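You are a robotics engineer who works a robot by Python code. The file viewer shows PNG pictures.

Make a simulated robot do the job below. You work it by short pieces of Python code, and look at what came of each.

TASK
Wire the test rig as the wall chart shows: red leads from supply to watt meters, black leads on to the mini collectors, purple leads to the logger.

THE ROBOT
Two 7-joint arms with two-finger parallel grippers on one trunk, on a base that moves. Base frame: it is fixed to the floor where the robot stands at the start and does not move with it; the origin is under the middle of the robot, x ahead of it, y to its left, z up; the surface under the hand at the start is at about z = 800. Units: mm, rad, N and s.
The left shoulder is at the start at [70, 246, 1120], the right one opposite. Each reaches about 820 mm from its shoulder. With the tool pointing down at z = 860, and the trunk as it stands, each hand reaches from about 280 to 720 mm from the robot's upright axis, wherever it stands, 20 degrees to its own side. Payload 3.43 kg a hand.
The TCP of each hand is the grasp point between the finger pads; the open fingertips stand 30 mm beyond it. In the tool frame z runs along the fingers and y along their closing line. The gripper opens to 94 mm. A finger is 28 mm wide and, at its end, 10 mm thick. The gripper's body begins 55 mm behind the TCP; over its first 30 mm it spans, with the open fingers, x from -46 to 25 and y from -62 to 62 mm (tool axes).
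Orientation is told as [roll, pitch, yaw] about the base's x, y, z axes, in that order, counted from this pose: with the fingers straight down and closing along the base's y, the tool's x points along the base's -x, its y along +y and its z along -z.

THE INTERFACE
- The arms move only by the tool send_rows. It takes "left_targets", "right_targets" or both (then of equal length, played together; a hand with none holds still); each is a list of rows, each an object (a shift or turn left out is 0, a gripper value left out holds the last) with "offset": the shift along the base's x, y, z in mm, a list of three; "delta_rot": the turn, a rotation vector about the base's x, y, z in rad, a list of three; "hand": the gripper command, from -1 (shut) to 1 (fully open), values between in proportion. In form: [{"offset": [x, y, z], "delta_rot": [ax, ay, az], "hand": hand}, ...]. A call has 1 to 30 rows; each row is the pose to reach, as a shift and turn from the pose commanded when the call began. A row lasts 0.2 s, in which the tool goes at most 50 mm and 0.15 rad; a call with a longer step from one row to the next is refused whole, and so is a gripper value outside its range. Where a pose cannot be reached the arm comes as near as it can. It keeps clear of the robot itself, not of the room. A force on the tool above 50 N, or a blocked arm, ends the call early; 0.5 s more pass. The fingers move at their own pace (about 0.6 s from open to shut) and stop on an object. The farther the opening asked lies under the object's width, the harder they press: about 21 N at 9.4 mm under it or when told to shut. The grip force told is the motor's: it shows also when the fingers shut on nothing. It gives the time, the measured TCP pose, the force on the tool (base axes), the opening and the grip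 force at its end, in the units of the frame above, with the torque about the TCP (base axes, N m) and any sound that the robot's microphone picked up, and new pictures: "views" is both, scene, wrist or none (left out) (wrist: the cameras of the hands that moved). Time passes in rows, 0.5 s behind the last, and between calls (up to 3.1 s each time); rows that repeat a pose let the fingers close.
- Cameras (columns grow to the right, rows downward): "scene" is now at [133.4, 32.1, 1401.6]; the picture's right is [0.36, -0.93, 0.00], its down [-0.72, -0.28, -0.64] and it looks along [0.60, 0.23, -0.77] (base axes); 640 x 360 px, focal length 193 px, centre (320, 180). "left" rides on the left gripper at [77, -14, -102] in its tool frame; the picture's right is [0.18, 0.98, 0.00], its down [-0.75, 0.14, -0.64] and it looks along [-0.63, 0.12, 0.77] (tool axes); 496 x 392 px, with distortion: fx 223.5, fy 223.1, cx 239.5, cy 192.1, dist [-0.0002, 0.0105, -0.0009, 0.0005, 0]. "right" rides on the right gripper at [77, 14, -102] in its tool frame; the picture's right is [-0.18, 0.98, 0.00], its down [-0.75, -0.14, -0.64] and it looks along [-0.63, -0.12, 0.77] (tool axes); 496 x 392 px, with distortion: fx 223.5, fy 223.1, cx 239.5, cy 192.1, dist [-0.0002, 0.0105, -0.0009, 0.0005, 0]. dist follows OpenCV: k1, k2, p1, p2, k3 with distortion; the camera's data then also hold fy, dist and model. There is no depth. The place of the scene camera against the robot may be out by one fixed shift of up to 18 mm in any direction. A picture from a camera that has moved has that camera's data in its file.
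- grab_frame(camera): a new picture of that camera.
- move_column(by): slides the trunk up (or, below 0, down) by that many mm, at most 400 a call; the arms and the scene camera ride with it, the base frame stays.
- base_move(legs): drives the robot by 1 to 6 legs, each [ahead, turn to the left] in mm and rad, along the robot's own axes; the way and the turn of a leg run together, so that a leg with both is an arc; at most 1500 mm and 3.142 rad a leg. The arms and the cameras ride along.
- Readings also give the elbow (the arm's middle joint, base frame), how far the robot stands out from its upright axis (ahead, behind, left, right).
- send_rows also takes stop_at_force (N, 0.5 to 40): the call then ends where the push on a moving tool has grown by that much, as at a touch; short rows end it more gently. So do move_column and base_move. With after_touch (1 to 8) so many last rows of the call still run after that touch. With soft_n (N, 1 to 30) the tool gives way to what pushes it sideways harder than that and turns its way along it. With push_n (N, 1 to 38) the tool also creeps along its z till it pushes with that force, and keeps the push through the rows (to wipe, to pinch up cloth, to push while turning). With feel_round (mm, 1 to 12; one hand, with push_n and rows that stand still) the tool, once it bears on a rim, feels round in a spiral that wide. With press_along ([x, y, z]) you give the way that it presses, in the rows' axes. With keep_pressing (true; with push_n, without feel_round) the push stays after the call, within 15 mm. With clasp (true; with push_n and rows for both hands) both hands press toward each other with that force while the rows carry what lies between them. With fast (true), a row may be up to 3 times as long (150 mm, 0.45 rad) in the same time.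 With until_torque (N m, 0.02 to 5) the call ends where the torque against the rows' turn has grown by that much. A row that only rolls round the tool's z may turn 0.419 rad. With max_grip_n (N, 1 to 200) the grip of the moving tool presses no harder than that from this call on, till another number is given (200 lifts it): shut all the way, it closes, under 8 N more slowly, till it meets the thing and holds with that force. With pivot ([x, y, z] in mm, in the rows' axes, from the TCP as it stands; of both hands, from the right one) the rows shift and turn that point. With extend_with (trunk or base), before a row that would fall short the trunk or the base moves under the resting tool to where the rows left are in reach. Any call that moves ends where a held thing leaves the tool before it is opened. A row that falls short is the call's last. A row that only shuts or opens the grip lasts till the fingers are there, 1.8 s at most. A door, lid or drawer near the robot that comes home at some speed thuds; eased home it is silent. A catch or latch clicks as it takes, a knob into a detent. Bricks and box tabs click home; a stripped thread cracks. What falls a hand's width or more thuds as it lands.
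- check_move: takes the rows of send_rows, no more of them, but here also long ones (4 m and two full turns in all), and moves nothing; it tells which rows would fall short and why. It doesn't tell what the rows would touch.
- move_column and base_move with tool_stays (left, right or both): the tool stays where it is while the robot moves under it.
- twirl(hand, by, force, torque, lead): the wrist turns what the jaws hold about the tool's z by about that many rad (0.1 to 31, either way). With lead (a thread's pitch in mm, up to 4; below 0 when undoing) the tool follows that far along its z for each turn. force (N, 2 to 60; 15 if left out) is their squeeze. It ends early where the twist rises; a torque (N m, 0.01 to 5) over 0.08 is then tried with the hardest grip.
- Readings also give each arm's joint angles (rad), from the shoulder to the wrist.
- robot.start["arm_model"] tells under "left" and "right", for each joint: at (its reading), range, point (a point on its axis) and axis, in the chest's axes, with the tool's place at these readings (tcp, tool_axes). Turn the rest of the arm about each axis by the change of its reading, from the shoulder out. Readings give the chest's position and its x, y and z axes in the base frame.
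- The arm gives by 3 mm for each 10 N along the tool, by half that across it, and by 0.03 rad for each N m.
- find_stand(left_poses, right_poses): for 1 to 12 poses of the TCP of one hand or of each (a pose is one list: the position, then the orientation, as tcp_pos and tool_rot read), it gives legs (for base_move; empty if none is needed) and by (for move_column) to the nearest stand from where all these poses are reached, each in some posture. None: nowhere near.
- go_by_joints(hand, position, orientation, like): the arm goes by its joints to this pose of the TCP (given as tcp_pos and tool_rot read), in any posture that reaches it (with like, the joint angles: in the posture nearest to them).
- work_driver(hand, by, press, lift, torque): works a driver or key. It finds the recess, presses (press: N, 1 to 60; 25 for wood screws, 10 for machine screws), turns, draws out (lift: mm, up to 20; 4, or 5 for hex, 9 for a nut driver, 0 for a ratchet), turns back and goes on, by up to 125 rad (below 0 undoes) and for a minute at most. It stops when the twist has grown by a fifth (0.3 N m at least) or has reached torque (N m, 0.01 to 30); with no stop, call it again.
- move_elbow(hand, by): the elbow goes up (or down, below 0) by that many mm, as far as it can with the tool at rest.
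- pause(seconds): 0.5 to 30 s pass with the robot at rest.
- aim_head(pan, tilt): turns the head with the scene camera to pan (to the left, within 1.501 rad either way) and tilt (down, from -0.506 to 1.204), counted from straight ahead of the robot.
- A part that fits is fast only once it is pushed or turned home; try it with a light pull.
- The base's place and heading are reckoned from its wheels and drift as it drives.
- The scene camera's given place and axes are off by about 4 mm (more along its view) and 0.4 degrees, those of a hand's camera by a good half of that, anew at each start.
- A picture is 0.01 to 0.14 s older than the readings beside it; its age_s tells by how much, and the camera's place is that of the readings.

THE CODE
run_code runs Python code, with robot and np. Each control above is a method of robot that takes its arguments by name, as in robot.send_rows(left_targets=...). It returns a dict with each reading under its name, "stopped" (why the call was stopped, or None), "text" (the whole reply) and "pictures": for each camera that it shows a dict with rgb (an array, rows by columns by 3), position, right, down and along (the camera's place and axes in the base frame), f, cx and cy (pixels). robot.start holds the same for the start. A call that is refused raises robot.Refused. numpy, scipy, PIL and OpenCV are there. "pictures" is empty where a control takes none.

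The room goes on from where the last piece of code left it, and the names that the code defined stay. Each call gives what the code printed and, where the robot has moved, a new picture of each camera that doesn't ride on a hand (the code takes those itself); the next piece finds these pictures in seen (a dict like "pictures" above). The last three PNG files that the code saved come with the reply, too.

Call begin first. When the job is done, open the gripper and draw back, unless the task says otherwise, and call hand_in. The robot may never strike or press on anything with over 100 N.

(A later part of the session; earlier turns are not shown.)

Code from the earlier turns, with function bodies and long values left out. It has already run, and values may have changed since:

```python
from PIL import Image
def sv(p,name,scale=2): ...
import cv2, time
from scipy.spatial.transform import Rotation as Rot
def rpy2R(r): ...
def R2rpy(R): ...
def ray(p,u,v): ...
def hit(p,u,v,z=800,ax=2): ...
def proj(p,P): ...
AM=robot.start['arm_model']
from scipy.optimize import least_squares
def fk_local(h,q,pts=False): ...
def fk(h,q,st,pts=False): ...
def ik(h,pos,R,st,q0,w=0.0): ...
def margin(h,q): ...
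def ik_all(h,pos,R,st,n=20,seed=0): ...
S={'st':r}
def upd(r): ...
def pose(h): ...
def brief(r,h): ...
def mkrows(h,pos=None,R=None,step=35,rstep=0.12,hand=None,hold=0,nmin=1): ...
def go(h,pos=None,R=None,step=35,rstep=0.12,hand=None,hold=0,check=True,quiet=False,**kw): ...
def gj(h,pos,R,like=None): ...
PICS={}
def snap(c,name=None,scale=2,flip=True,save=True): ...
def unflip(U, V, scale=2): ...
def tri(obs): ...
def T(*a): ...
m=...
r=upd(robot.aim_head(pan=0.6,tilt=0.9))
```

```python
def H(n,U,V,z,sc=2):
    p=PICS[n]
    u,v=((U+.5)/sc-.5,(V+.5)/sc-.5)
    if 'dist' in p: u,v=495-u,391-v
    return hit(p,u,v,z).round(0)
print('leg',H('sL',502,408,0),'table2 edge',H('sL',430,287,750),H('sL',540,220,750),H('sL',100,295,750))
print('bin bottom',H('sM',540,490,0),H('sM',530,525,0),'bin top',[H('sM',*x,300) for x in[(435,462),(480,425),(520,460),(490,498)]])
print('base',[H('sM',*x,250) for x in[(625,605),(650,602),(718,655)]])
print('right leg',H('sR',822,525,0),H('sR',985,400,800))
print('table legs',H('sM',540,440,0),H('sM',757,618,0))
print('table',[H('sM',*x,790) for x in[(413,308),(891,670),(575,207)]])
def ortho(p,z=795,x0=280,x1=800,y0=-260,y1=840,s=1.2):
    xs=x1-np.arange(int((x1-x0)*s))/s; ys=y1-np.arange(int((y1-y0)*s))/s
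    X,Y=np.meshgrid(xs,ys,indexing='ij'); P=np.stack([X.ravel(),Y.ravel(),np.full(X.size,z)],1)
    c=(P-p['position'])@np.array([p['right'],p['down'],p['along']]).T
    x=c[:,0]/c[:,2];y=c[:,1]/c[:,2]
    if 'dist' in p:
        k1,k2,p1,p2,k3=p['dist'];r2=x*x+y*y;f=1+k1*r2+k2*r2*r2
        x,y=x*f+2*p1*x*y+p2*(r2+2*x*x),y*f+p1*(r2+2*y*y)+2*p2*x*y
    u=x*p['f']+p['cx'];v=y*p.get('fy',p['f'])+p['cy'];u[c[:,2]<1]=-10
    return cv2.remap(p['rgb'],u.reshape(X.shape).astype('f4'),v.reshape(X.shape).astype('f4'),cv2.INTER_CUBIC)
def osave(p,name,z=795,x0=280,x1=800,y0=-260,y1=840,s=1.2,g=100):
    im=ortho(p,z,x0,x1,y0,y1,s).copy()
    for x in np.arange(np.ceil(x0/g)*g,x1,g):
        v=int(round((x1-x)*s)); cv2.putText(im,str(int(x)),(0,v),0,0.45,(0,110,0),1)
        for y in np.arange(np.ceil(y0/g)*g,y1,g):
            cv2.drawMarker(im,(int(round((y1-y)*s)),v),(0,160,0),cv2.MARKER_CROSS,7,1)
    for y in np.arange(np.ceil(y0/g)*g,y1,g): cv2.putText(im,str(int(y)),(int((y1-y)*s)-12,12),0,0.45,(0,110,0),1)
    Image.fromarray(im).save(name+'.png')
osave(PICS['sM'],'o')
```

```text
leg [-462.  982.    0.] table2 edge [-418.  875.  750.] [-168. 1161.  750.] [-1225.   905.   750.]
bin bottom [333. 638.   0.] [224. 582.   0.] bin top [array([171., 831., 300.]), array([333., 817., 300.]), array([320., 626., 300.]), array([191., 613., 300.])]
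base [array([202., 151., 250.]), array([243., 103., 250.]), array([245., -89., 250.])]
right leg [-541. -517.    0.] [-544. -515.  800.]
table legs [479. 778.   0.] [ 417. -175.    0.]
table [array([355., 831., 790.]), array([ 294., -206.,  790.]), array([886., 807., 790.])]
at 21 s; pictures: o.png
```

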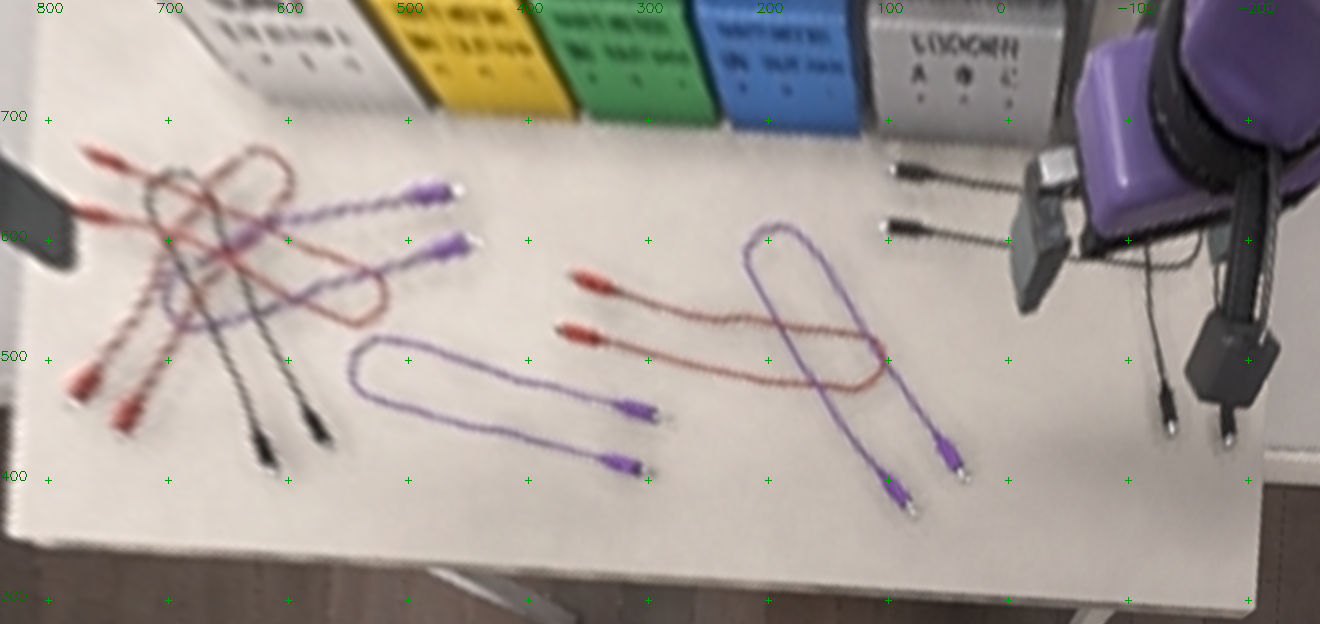

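```python
r=upd(robot.base_move(legs=[[0,-0.6],[-460,0],[0,0.541],[150,0]]))
print(r['text'])
r=upd(robot.aim_head(pan=0.2,tilt=1.1)); PICS['s']=r['pictures']['scene']
sv(r['pictures']['scene'],'s',2)
```

```text
clock: 28.8
left_tcp_pos: [129.5, 700.6, 1125.6]
left_tool_rot: [0.0, 0.003, -0.046]
left_wrist_force: [0.6, 0.3, -0.6]
left_moment: [0.0, 0.01, 0.03]
left_grip_width: 94.1
left_finger_force: 0.0
left_joint angles: [2.957, -0.164, -0.808, 1.902, 0.686, -1.468, -0.456]
left_elbow: [-92.5, 463.2, 1401.5]
right_tcp_pos: [151.0, 182.7, 1046.8]
right_tool_rot: [0.0, -0.299, 0.203]
right_wrist_force: [-0.1, 0.6, 0.0]
right_moment: [-0.02, 0.01, 0.01]
right_grip_width: 93.8
right_finger_force: 0.1
right_joint angles: [2.374, 0.572, 1.183, 2.162, 1.492, 1.412, -2.33]
right_elbow: [-9.3, -140.6, 1298.6]
trunk travel left (down, up): [-699.0, 141.0]
robot x, y, heading: [-248.8, 249.7, -0.046]
stands out: [436.0, 272.0, 528.0, 450.0]
chest position: [-246.7, 250.9, 1119.1]
chest axes: [[0.999, -0.0452, -0.0018], [0.0452, 0.999, -0.0001], [0.0018, 0.0, 1.0]]
head pan, tilt: [0.6, 0.901]
at 30 s; pictures: scene, s.png
```

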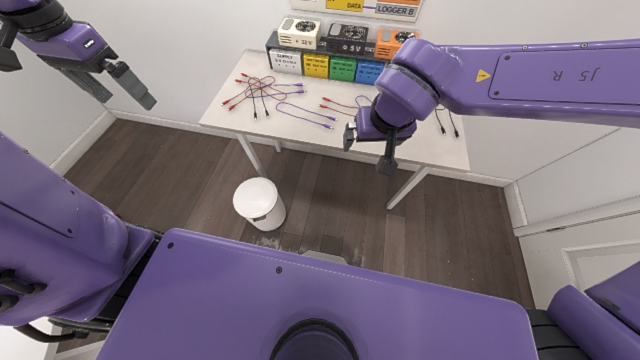

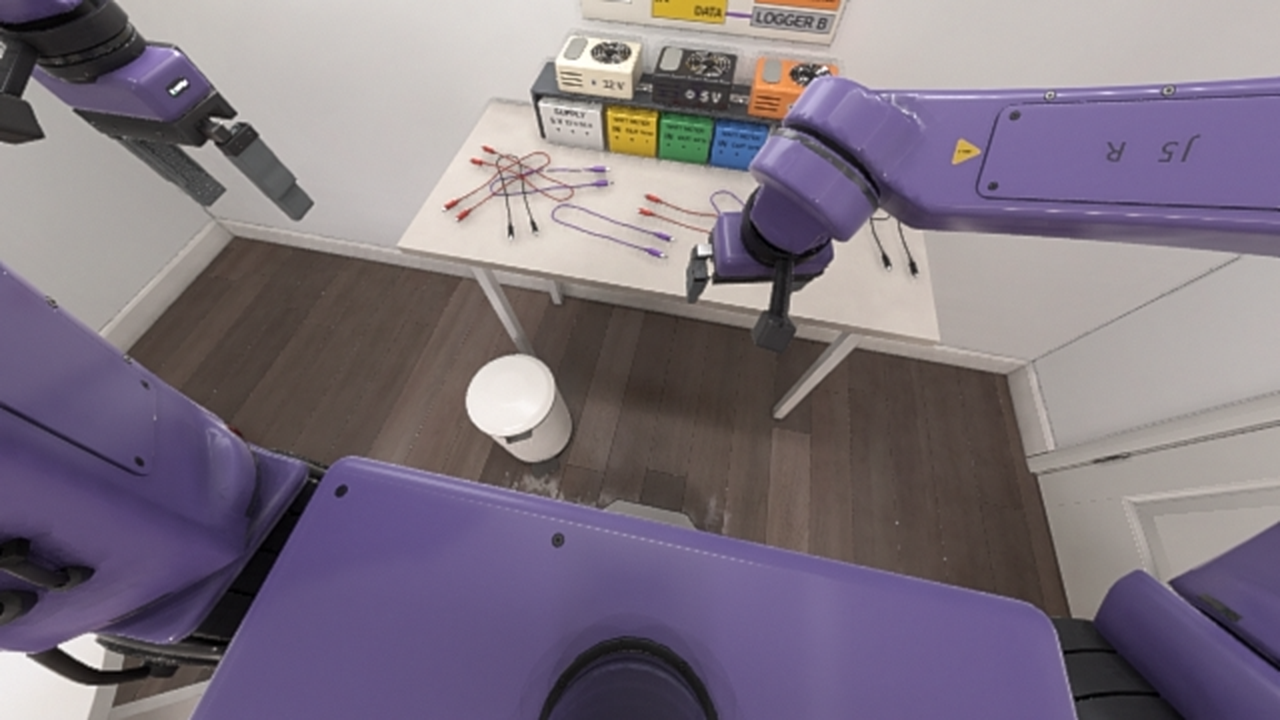

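```python
print([H('s',*x,0) for x in[(572,425),(560,452),(535,463)]])
r=upd(robot.base_move(legs=[[265,0]]))
print(r['text'])
r=upd(robot.aim_head(pan=0.3,tilt=1.0)); PICS['s']=r['pictures']['scene']
sv(r['pictures']['scene'],'s',2)
```

```text
[array([262., 577.,   0.]), array([158., 596.,   0.]), array([107., 674.,   0.])]
clock: 32.2
left_tcp_pos: [403.9, 688.8, 1128.1]
left_tool_rot: [0.0, -0.002, -0.05]
left_wrist_force: [-1.0, 0.3, 0.6]
left_moment: [-0.01, -0.03, -0.02]
left_grip_width: 94.1
left_finger_force: 0.1
left_joint angles: [2.957, -0.164, -0.808, 1.902, 0.686, -1.468, -0.456]
left_elbow: [178.8, 451.5, 1397.0]
right_tcp_pos: [420.4, 172.2, 1048.1]
right_tool_rot: [0.002, -0.303, 0.202]
right_wrist_force: [-0.8, -0.3, 0.1]
right_moment: [0.01, 0.0, 0.01]
right_grip_width: 93.8
right_finger_force: 0.0
right_joint angles: [2.374, 0.572, 1.183, 2.162, 1.492, 1.412, -2.328]
right_elbow: [265.4, -153.7, 1295.9]
trunk travel left (down, up): [-699.0, 141.0]
robot x, y, heading: [27.2, 240.1, -0.05]
stands out: [433.0, 272.0, 528.0, 451.0]
chest position: [22.5, 239.0, 1118.7]
chest axes: [[0.9988, -0.0482, 0.002], [0.0482, 0.9988, 0.0], [-0.002, 0.0001, 1.0]]
head pan, tilt: [0.201, 1.101]
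at 33 s; pictures: scene, s.png
```

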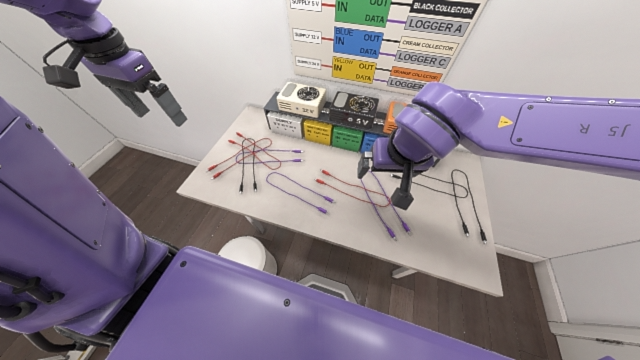

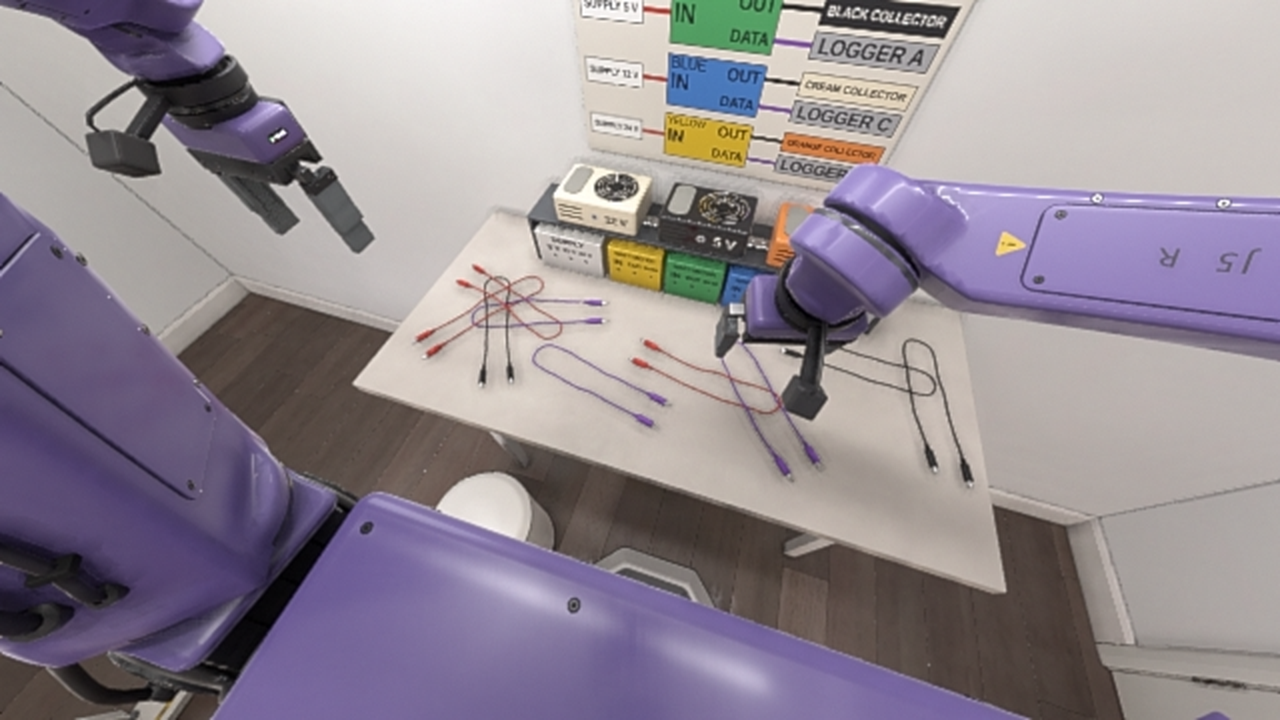

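```python
go('right',[480,300,900],rpy2R([0,-0.3,0.25]))
snap('right','a1')
go('right',[560,300,880],rpy2R([0,-0.7,0.0]))
snap('right','a2')
go('right',[590,150,880],rpy2R([0,-0.7,-0.05]))
snap('right','a3')
```

```text
right pos [480.8, 301.3, 901.1] rot [-0.006, -0.3, 0.25] F [0.7, 0.2, 0.6] M [-0.02, 0.0, 0.03] w 93.8 gf 0.0 q [ 1.99  0.04  1.09  1.71  1.32  1.18 -2.12] | None ["right joints allow a turn about the tool's z of: [6.283, -0.873]"]
right pos [560.0, 296.7, 879.3] rot [0.008, -0.695, -0.004] F [0.4, -0.2, 1.1] M [0.02, 0.03, 0.03] w 93.8 gf 0.0 q [ 1.97 -0.11  0.93  1.6   0.88  1.13 -1.56] | None ["right joints allow a turn about the tool's z of: [5.934, -1.571]"]
right pos [589.3, 153.9, 879.6] rot [-0.005, -0.71, -0.048] F [0.4, -0.9, -0.4] M [-0.01, -0.01, -0.01] w 93.8 gf 0.0 q [ 2.07  0.23  0.76  1.84  0.75  0.99 -1.5 ] | None ["right joints allow a turn about the tool's z of: [6.109, -2.094]"]
at 38 s; pictures: scene, a1.png, a2.png, a3.png
```

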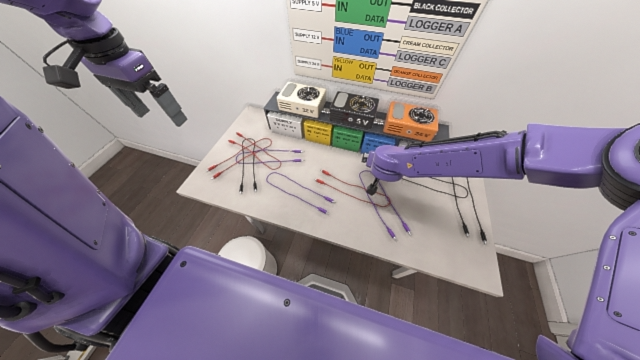

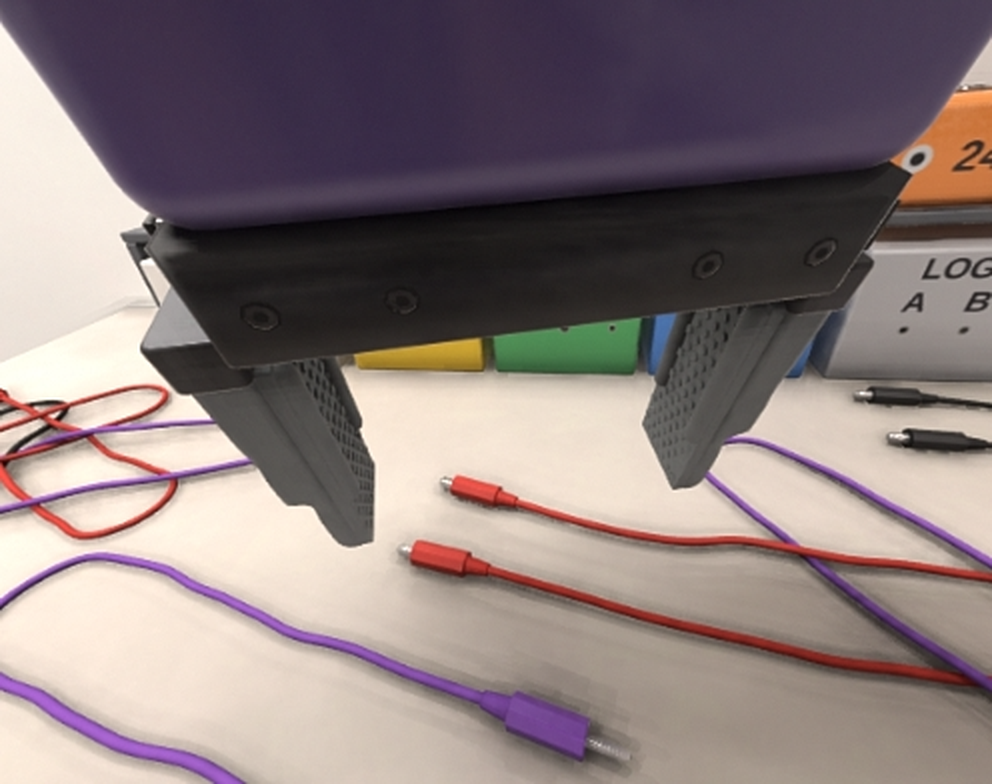

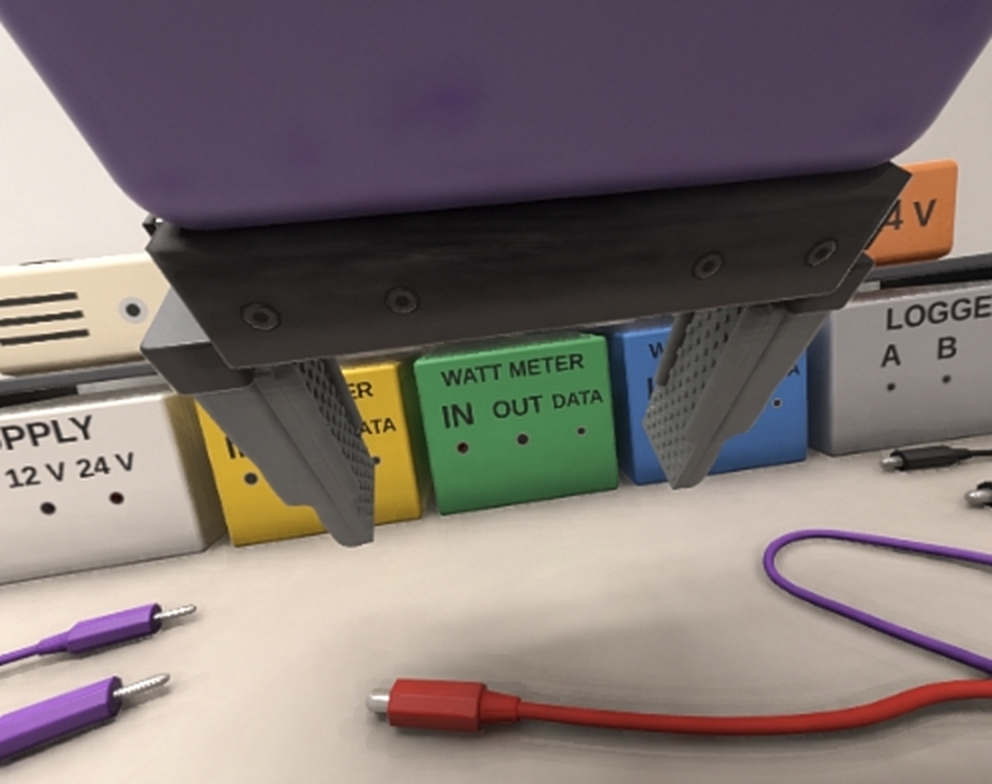

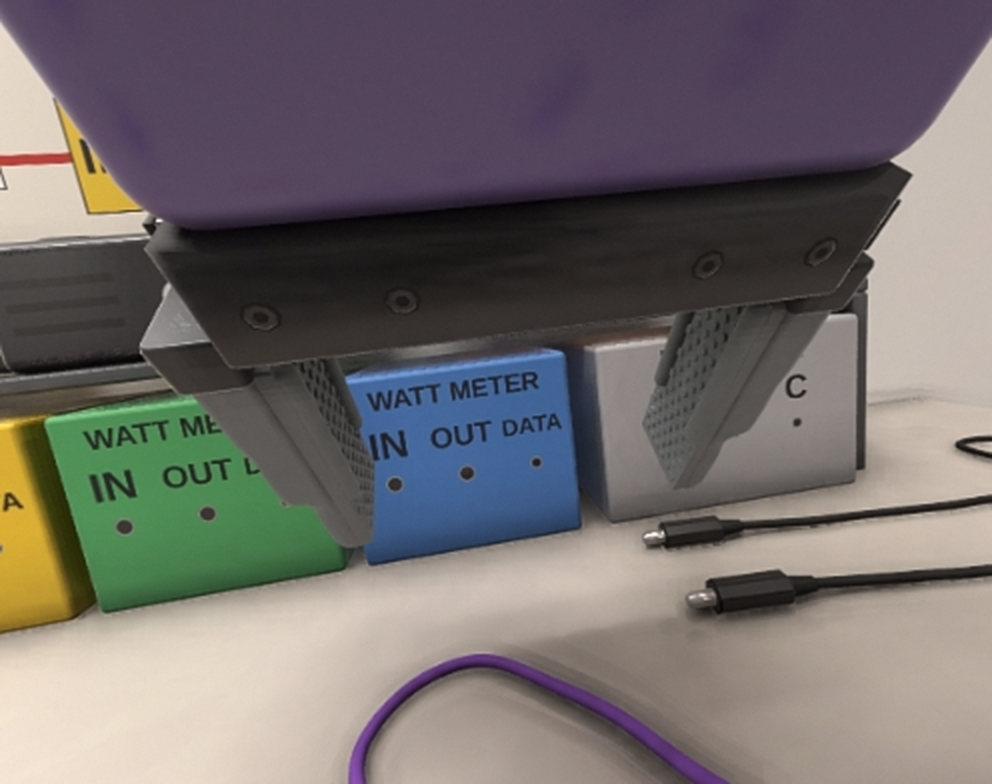

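```python
cal=[([560,20,880],[0,-0.75,-0.2]),([580,40,960],[0,-0.9,0.1]),([560,120,940],[0.25,-0.8,0.0]),([540,200,900],[-0.25,-0.7,0.2]),([600,250,970],[0,-0.75,0.1]),([560,330,900],[0,-0.9,0.5]),([550,400,900],[0,-0.8,0.6])]
for i,(p_,r_) in enumerate(cal):
    try:
        go('right',p_,rpy2R(r_),hold=2,quiet=True); snap('right','c%d'%i)
    except RuntimeError as e: print(i,e)
print(pose('right')[0])
def montage(names,out,cols=3,sc=1):
    ims=[np.array(Image.fromarray(PICS[n]['rgb']).rotate(180)) for n in names]
    while len(ims)%cols: ims.append(np.zeros_like(ims[0]))
    M=np.vstack([np.hstack(ims[i:i+cols]) for i in range(0,len(ims),cols)])
    Image.fromarray(M).resize((int(M.shape[1]*sc),int(M.shape[0]*sc))).save(out+'.png')
import os
for i in range(7):
    if os.path.exists('c%d.png'%i): os.remove('c%d.png'%i)
montage([n for n in ['c%d'%i for i in range(7)] if n in PICS],'m')
```

```text
[550.3 399.5 900. ]
at 48 s; pictures: scene, m.png
```

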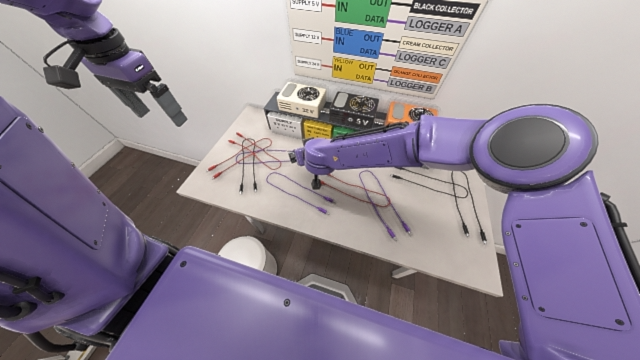

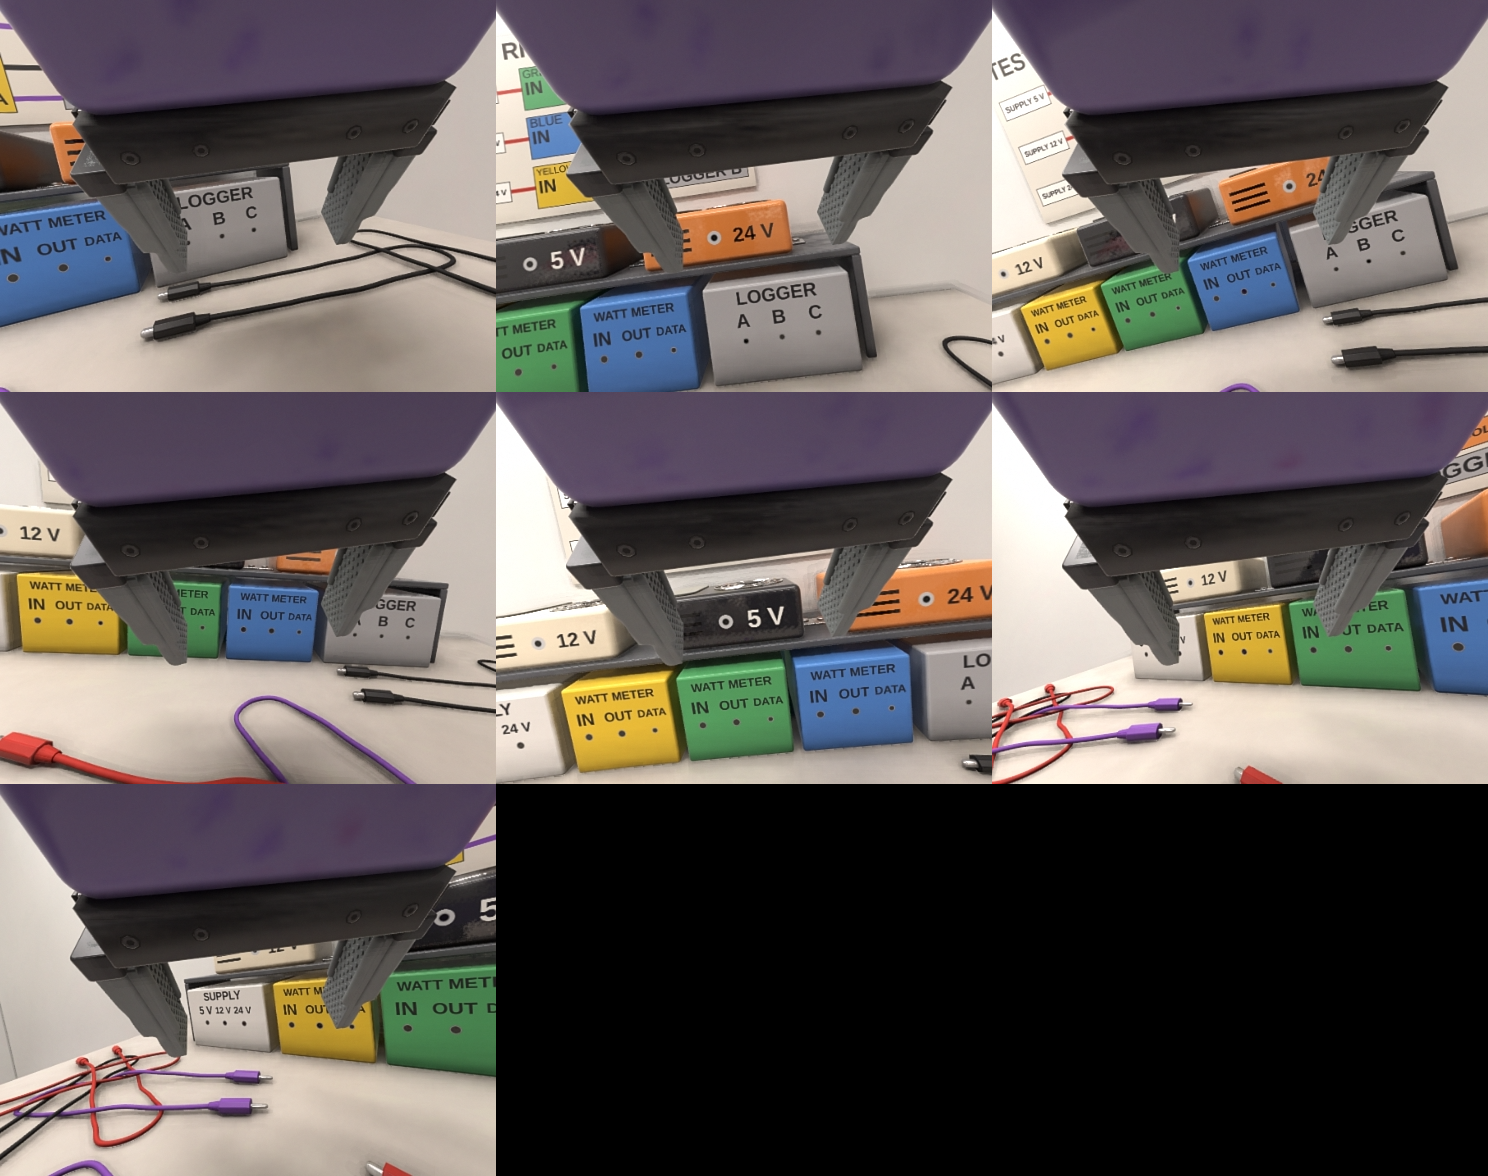

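```python
go('right',[480,60,1000],rpy2R([0,-0.6,0.0]))
cal=[([520,620,1000],[0,-0.6,-0.3]),([580,600,900],[0,-0.8,-0.2]),([610,540,880],[0,-0.75,-0.05]),([610,490,960],[0,-0.85,-0.05]),([570,440,910],[0.25,-0.8,0.1]),([600,400,880],[-0.2,-0.7,-0.1]),([590,320,900],[0,-0.8,-0.3]),([590,300,970],[0,-0.8,-0.05])]
for i,(p_,r_) in enumerate(cal):
    try:
        go('left',p_,rpy2R(r_),hold=2); snap('left','l%d'%i,save=False)
    except RuntimeError as e: print(i,e)
montage([n for n in ['l%d'%i for i in range(8)] if n in PICS],'m')
```

```text
right pos [478.7, 63.2, 1001.1] rot [0.0, -0.604, -0.001] F [0.5, -0.1, -0.1] M [0.04, 0.01, 0.0] w 93.8 gf 0.0 q [ 2.67  0.67  0.62  2.35  1.15  0.98 -1.89] | None ["right joints allow a turn about the tool's z of: [6.283, -1.222]"]
left pos [521.9, 618.9, 998.4] rot [0.004, -0.597, -0.298] F [0.2, -0.3, -0.2] M [0.0, -0.03, 0.03] w 94.1 gf 0.1 q [ 2.85  0.08 -0.56  2.14  1.3  -0.64 -1.57] | None ["left joints allow a turn about the tool's z of: [1.571, -4.538]"]
left pos [578.9, 602.3, 899.8] rot [-0.006, -0.803, -0.198] F [0.3, -0.2, -0.3] M [0.01, 0.03, 0.01] w 94.1 gf 0.0 q [ 2.55  0.37 -0.34  2.04  2.26 -0.52 -2.59] | None ["left joints allow a turn about the tool's z of: [1.222, -6.283]"]
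left pos [607.8, 539.4, 883.3] rot [0.005, -0.747, -0.054] F [-0.7, 0.0, 0.6] M [0.0, -0.01, 0.02] w 94.1 gf 0.1 q [ 2.38 -0.04 -0.26  2.    2.62 -0.51 -2.4 ] | None ["left joints allow a turn about the tool's z of: [0.873, -5.76]"]
left pos [612.3, 489.4, 960.1] rot [-0.003, -0.852, -0.049] F [-0.3, -0.1, 0.1] M [0.01, 0.03, 0.0] w 94.1 gf 0.0 q [ 2.61 -0.18 -0.18  2.1   2.69 -0.46 -2.35] | None ["left joints allow a turn about the tool's z of: [0.349, -5.585]"]
4 left hand would fall short: row 1, 2, 3, 4, 5, 6 (row 1: the arm would meet the robot's body; short by 6.0 mm and 0.035 rad; another posture of the arm reaches the last pose; with extend_with the robot looks for a place from which the rows are in reach)
left pos [599.6, 400.6, 878.5] rot [-0.203, -0.702, -0.097] F [0.3, 0.7, -0.5] M [-0.03, -0.01, 0.01] w 94.1 gf 0.0 q [ 2.41 -0.06  0.01  2.    2.57 -0.42 -2.37] | None ["left joints allow a turn about the tool's z of: [0.524, -5.76]"]
6 left hand would fall short: row 2, 3, 4, 5 (row 2: the arm would meet the robot's body; short by 8.0 mm and 0.017 rad; another posture of the arm reaches the last pose; with extend_with the robot looks for a place from which the rows are in reach)
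7 left hand would fall short: row 2, 3, 4, 5, 6 (row 2: the arm would meet the robot's body; short by 19.0 mm and 0.035 rad; another posture of the arm reaches the last pose; with extend_with the robot looks for a place from which the rows are in reach)
at 58 s; pictures: scene, m.png
```

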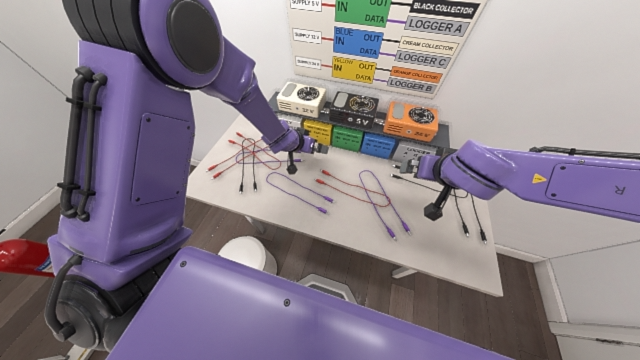

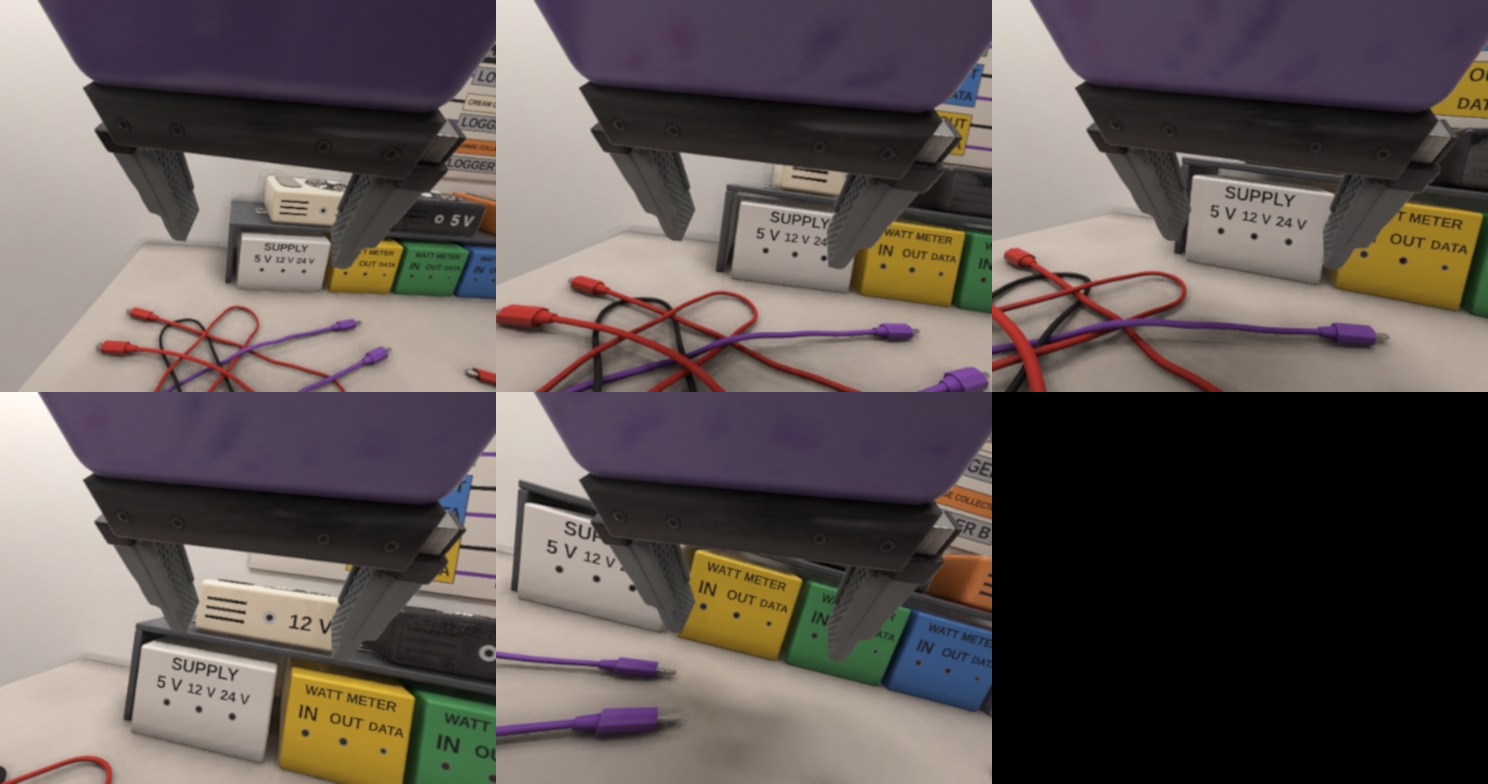

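```python
go('left',[520,520,1000],rpy2R([0,-0.6,-0.05]))
def ik2(h,pos,R,q0,ey=None):
    st=S['st']; rg=np.array(AM[h]['range']); lo,hi=rg[:,0]+0.03,rg[:,1]-0.03
    q0=np.clip(q0,lo+1e-3,hi-1e-3); mid=(lo+hi)/2
    def f(q):
        p,RR,P=fk(h,q,st,True)
        return np.concatenate([(p-pos),Rot.from_matrix(RR@R.T).as_rotvec()*200,0.05*(q-q0),[0 if ey is None else 0.02*(P[3][1]-ey)]])
    s=least_squares(f,q0,bounds=(lo,hi),max_nfev=60)
    return s.x,np.linalg.norm(s.fun[:6])
for pos in ([520,520,1000],[670,560,860],[660,320,860]):
  for q0 in ([2.2,0.5,-0.9,2,1.5,-1,-1.5],[2.2,0.5,-0.9,2,-1.5,1,1.5]):
    for ey in (500,600,680):
        q,e=ik2('left',np.array(pos),rpy2R([0,-0.55,-0.05]),np.array(q0),ey); print(pos,q,round(e,1),fk('left',q,S['st'],True)[2][3].round())
```

```text
left pos [521.6, 521.8, 999.8] rot [0.0, -0.599, -0.051] F [0.0, -0.3, 0.2] M [0.0, 0.0, 0.0] w 94.1 gf 0.0 q [ 2.94 -0.12 -0.24  2.3   1.38 -0.3  -1.3 ] | None ["left joints allow a turn about the tool's z of: [1.745, -4.189]"]
[520, 520, 1000] [ 2.937 -0.144 -0.237  2.277  1.194 -0.346 -1.081] 0.1 [ 194.  444. 1396.]
[520, 520, 1000] [ 2.937 -0.141 -0.236  2.277  1.188 -0.343 -1.078] 0.3 [ 194.  445. 1396.]
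[520, 520, 1000] [ 2.937 -0.138 -0.235  2.276  1.183 -0.341 -1.075] 0.5 [ 194.  446. 1396.]
[520, 520, 1000] [ 2.937 -0.144 -0.237  2.277 -2.124  0.346  1.888] 0.1 [ 194.  444. 1396.]
[520, 520, 1000] [ 2.937 -0.14  -0.236  2.276 -2.129  0.343  1.892] 0.3 [ 194.  445. 1396.]
[520, 520, 1000] [ 2.937 -0.137 -0.236  2.276 -2.133  0.341  1.896] 0.5 [ 194.  446. 1396.]
[670, 560, 860] [ 2.224  0.077 -0.222  1.595  1.28  -0.264 -1.24 ] 0.0 [ 356.  500. 1272.]
[670, 560, 860] [ 2.246  0.467  0.111  1.595 -1.022 -0.217  0.671] 0.0 [ 336.  600. 1259.]
[670, 560, 860] [ 2.11   0.812  0.507  1.595 -1.482 -0.578  0.968] 0.0 [ 311.  674. 1205.]
[670, 560, 860] [ 2.224  0.079 -0.22   1.595  1.275 -0.262 -1.238] 0.0 [ 356.  500. 1272.]
[670, 560, 860] [ 2.246  0.468  0.112  1.595 -1.027 -0.218  0.675] 0.0 [ 336.  600. 1259.]
[670, 560, 860] [ 2.081  0.845  0.561  1.595 -1.504 -0.617  0.973] 0.0 [ 309.  680. 1198.]
[660, 320, 860] [ 2.083  0.155  0.548  1.547  1.377  0.627 -1.872] 0.0 [ 374.  500. 1239.]
[660, 320, 860] [ 1.709  0.484  1.115  1.547  0.837  1.115 -2.156] 0.0 [ 382.  581. 1144.]
[660, 320, 860] [ 1.695  0.491  1.134  1.547  0.823  1.129 -2.166] 0.1 [ 381.  583. 1140.]
[660, 320, 860] [ 2.083  0.154  0.546  1.547 -1.442 -0.625  1.59 ] 0.0 [ 374.  500. 1239.]
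[660, 320, 860] [ 1.957  0.316  0.759  1.547 -1.563 -0.833  1.611] 0.1 [ 381.  541. 1206.]
[660, 320, 860] [ 1.773  0.454  1.027  1.547 -1.67  -1.052  1.599] 0.3 [ 382.  574. 1159.]
at 61 s; pictures: scene
```

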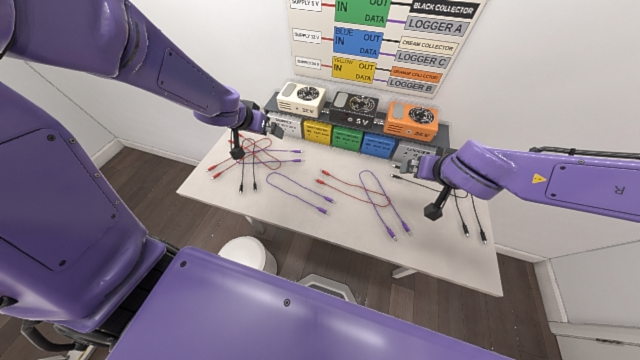

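```python
q,e=ik2('left',np.array([520,520,1020]),rpy2R([0,-0.55,-0.05]),np.array([2.3,1.2,0.8,2.28,-1.5,-1.0,1.0]),735); print(q,e,fk('left',q,S['st'],True)[2][3])
gj('left',[520,520,1020],rpy2R([0,-0.55,-0.05]),q)
cal={4:([570,440,920],[0.25,-0.8,0.1]),6:([590,320,900],[0,-0.8,-0.3]),7:([590,300,970],[0,-0.8,-0.05]),8:([600,350,900],[0,-0.55,-0.6])}
for i,(p_,r_) in cal.items():
    try:
        go('left',p_,rpy2R(r_),hold=2); snap('left','l%d'%i,save=False)
    except RuntimeError as e: print(i,e)
montage(['l4','l6','l7','l8'],'m',2)
```

```text
[ 2.937  1.195  0.314  2.265 -1.326 -1.214  1.25 ] 0.008554299891224163 [ 172.329  746.384 1226.429]
left pos [519.8, 520.6, 1020.1] rot [0.0, -0.55, -0.049] F [0.3, -0.5, 0.0] M [-0.02, -0.01, -0.02] w 94.1 gf 0.1 q [ 2.87  1.26  0.4   2.26 -1.33 -1.29  1.26] | None []
left pos [570.5, 438.0, 918.8] rot [0.252, -0.8, 0.102] F [-0.1, -0.8, 0.0] M [-0.02, 0.0, 0.03] w 94.1 gf 0.0 q [ 2.28  0.52  0.58  2.12 -1.8  -1.34  2.35] | None ["left joints allow a turn about the tool's z of: [5.585, -0.698]"]
left pos [588.7, 320.8, 900.8] rot [0.008, -0.802, -0.308] F [0.2, 0.6, -0.1] M [0.03, 0.0, 0.0] w 94.1 gf 0.1 q [ 2.11  0.55  0.71  2.03 -2.23 -0.83  1.98] | None ["left joints allow a turn about the tool's z of: [5.934, -1.396]"]
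left pos [590.4, 300.1, 970.2] rot [-0.012, -0.802, -0.041] F [-0.8, -0.7, 0.3] M [-0.01, -0.03, 0.01] w 94.1 gf 0.1 q [ 2.27  0.4   0.79  2.   -1.81 -1.05  2.11] | None ["left joints allow a turn about the tool's z of: [5.236, -0.873]"]
left pos [600.8, 350.5, 899.8] rot [-0.005, -0.548, -0.602] F [0.0, 0.0, -0.7] M [-0.03, -0.01, 0.01] w 94.1 gf 0.0 q [ 2.15  0.63  0.7   1.86 -1.43 -0.59  0.79] | None ["left joints allow a turn about the tool's z of: [3.84, -4.538]"]
at 71 s; pictures: scene, m.png
```

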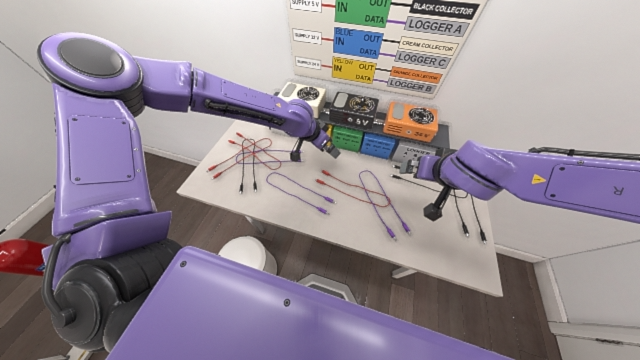

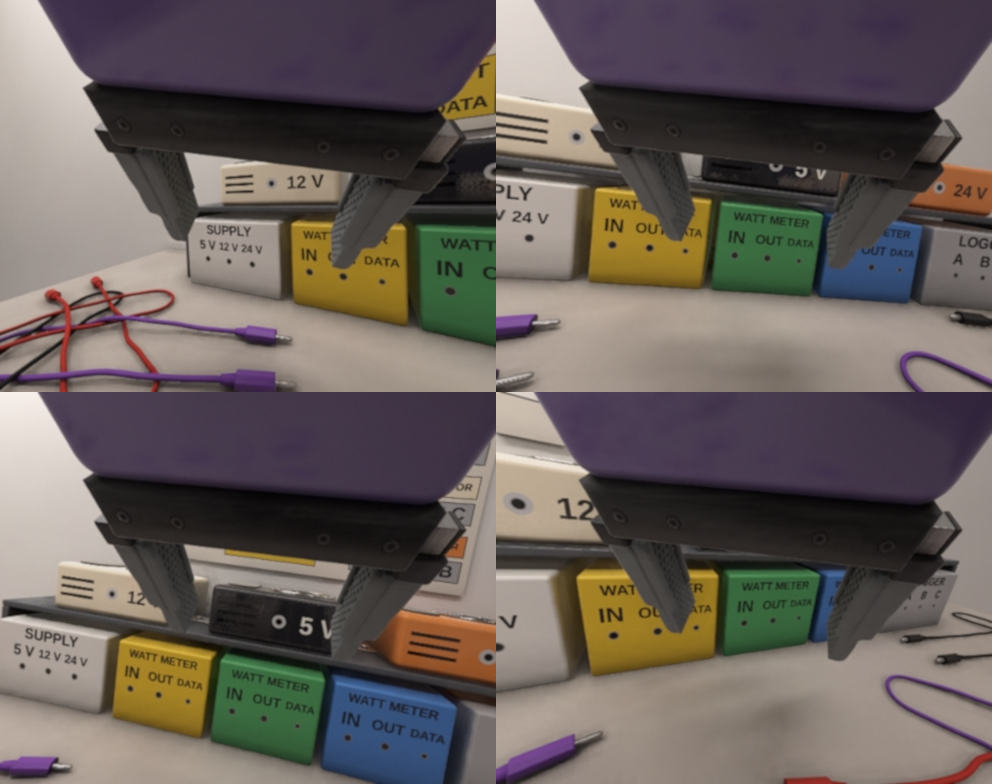

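```python
def T1(*a): return tri([(PICS[n],495-U,391-V) for n,U,V in a])
init={'yI':T1(('c4',93,345),('c2',55,341),('c6',292,241)),'gO':T1(('c4',240,330),('c2',161,314),('c6',456,246)),'bD':T1(('c4',396,316),('c2',281,285),('c0',108,259)),
'cream':T1(('c4',43,251),('c2',12,274),('c5',202,191)),'black':T1(('c4',230,230),('c1',34,264),('c6',445,132)),'orange':T1(('c4',430,207),('c1',218,238),('c2',297,186)),
's12':T1(('c6',225,239),('l2',262,236),('l3',199,317)),'B':T1(('c0',222,236),('c1',286,337),('c2',376,261))}
for k,v in init.items(): print(k,v)
u=np.array([0.055,1,0])*34
SK={k:init[k][0] for k in init}
SK.update(yO=SK['yI']-u,yD=SK['yI']-2*u,gI=SK['gO']+u,gD=SK['gO']-u,bO=SK['bD']+u,bI=SK['bD']+2*u,s5=SK['s12']+u,s24=SK['s12']-u,A=SK['B']+u,C=SK['B']-u)
def socket_patch(p,X,half=7,s=6):
    # rectified picture of the device face around X
    n=int(2*half*s)+1; a=(np.arange(n)-n//2)/s
    A,B=np.meshgrid(a,a); P=X+A.reshape(-1,1)*np.array([-0.055,-1,0])+B.reshape(-1,1)*np.array([0,0,-1.])
    uv=proj(p,P).reshape(n,n,2).astype('f4')
    return cv2.remap(p['rgb'],uv[...,0],uv[...,1],cv2.INTER_CUBIC,borderValue=(255,0,255)),uv
names=['a2','a3']+['c%d'%i for i in range(7)]+['l%d'%i for i in range(9)]
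keys=['s5','s12','s24','yI','yO','yD','gI','gO','gD','bI','bO','bD','A','B','C','cream','black','orange']
M=np.vstack([np.hstack([cv2.copyMakeBorder(socket_patch(PICS[n],SK[k],8,4)[0],1,1,1,1,0) for k in keys]) for n in names])
Image.fromarray(M).save('m.png')
```

```text
yI (array([690.351, 430.536, 835.64 ]), [1.1, 0.5, 0.7])
gO (array([680.807, 279.302, 835.743]), [0.8, 0.4, 0.5])
bD (array([668.543, 128.8  , 836.778]), [0.7, 0.4, 0.4])
cream (array([709.591, 472.521, 934.013]), [3.1, 1.0, 2.7])
black (array([697.96 , 277.744, 934.675]), [0.3, 1.0, 0.9])
orange (array([685.351,  78.909, 934.314]), [1.0, 1.0, 0.7])
s12 (array([701.955, 536.16 , 836.296]), [2.7, 1.2, 1.5])
B (array([665.363,  25.115, 835.181]), [0.4, 1.1, 0.9])
at 71 s; pictures: m.png
```

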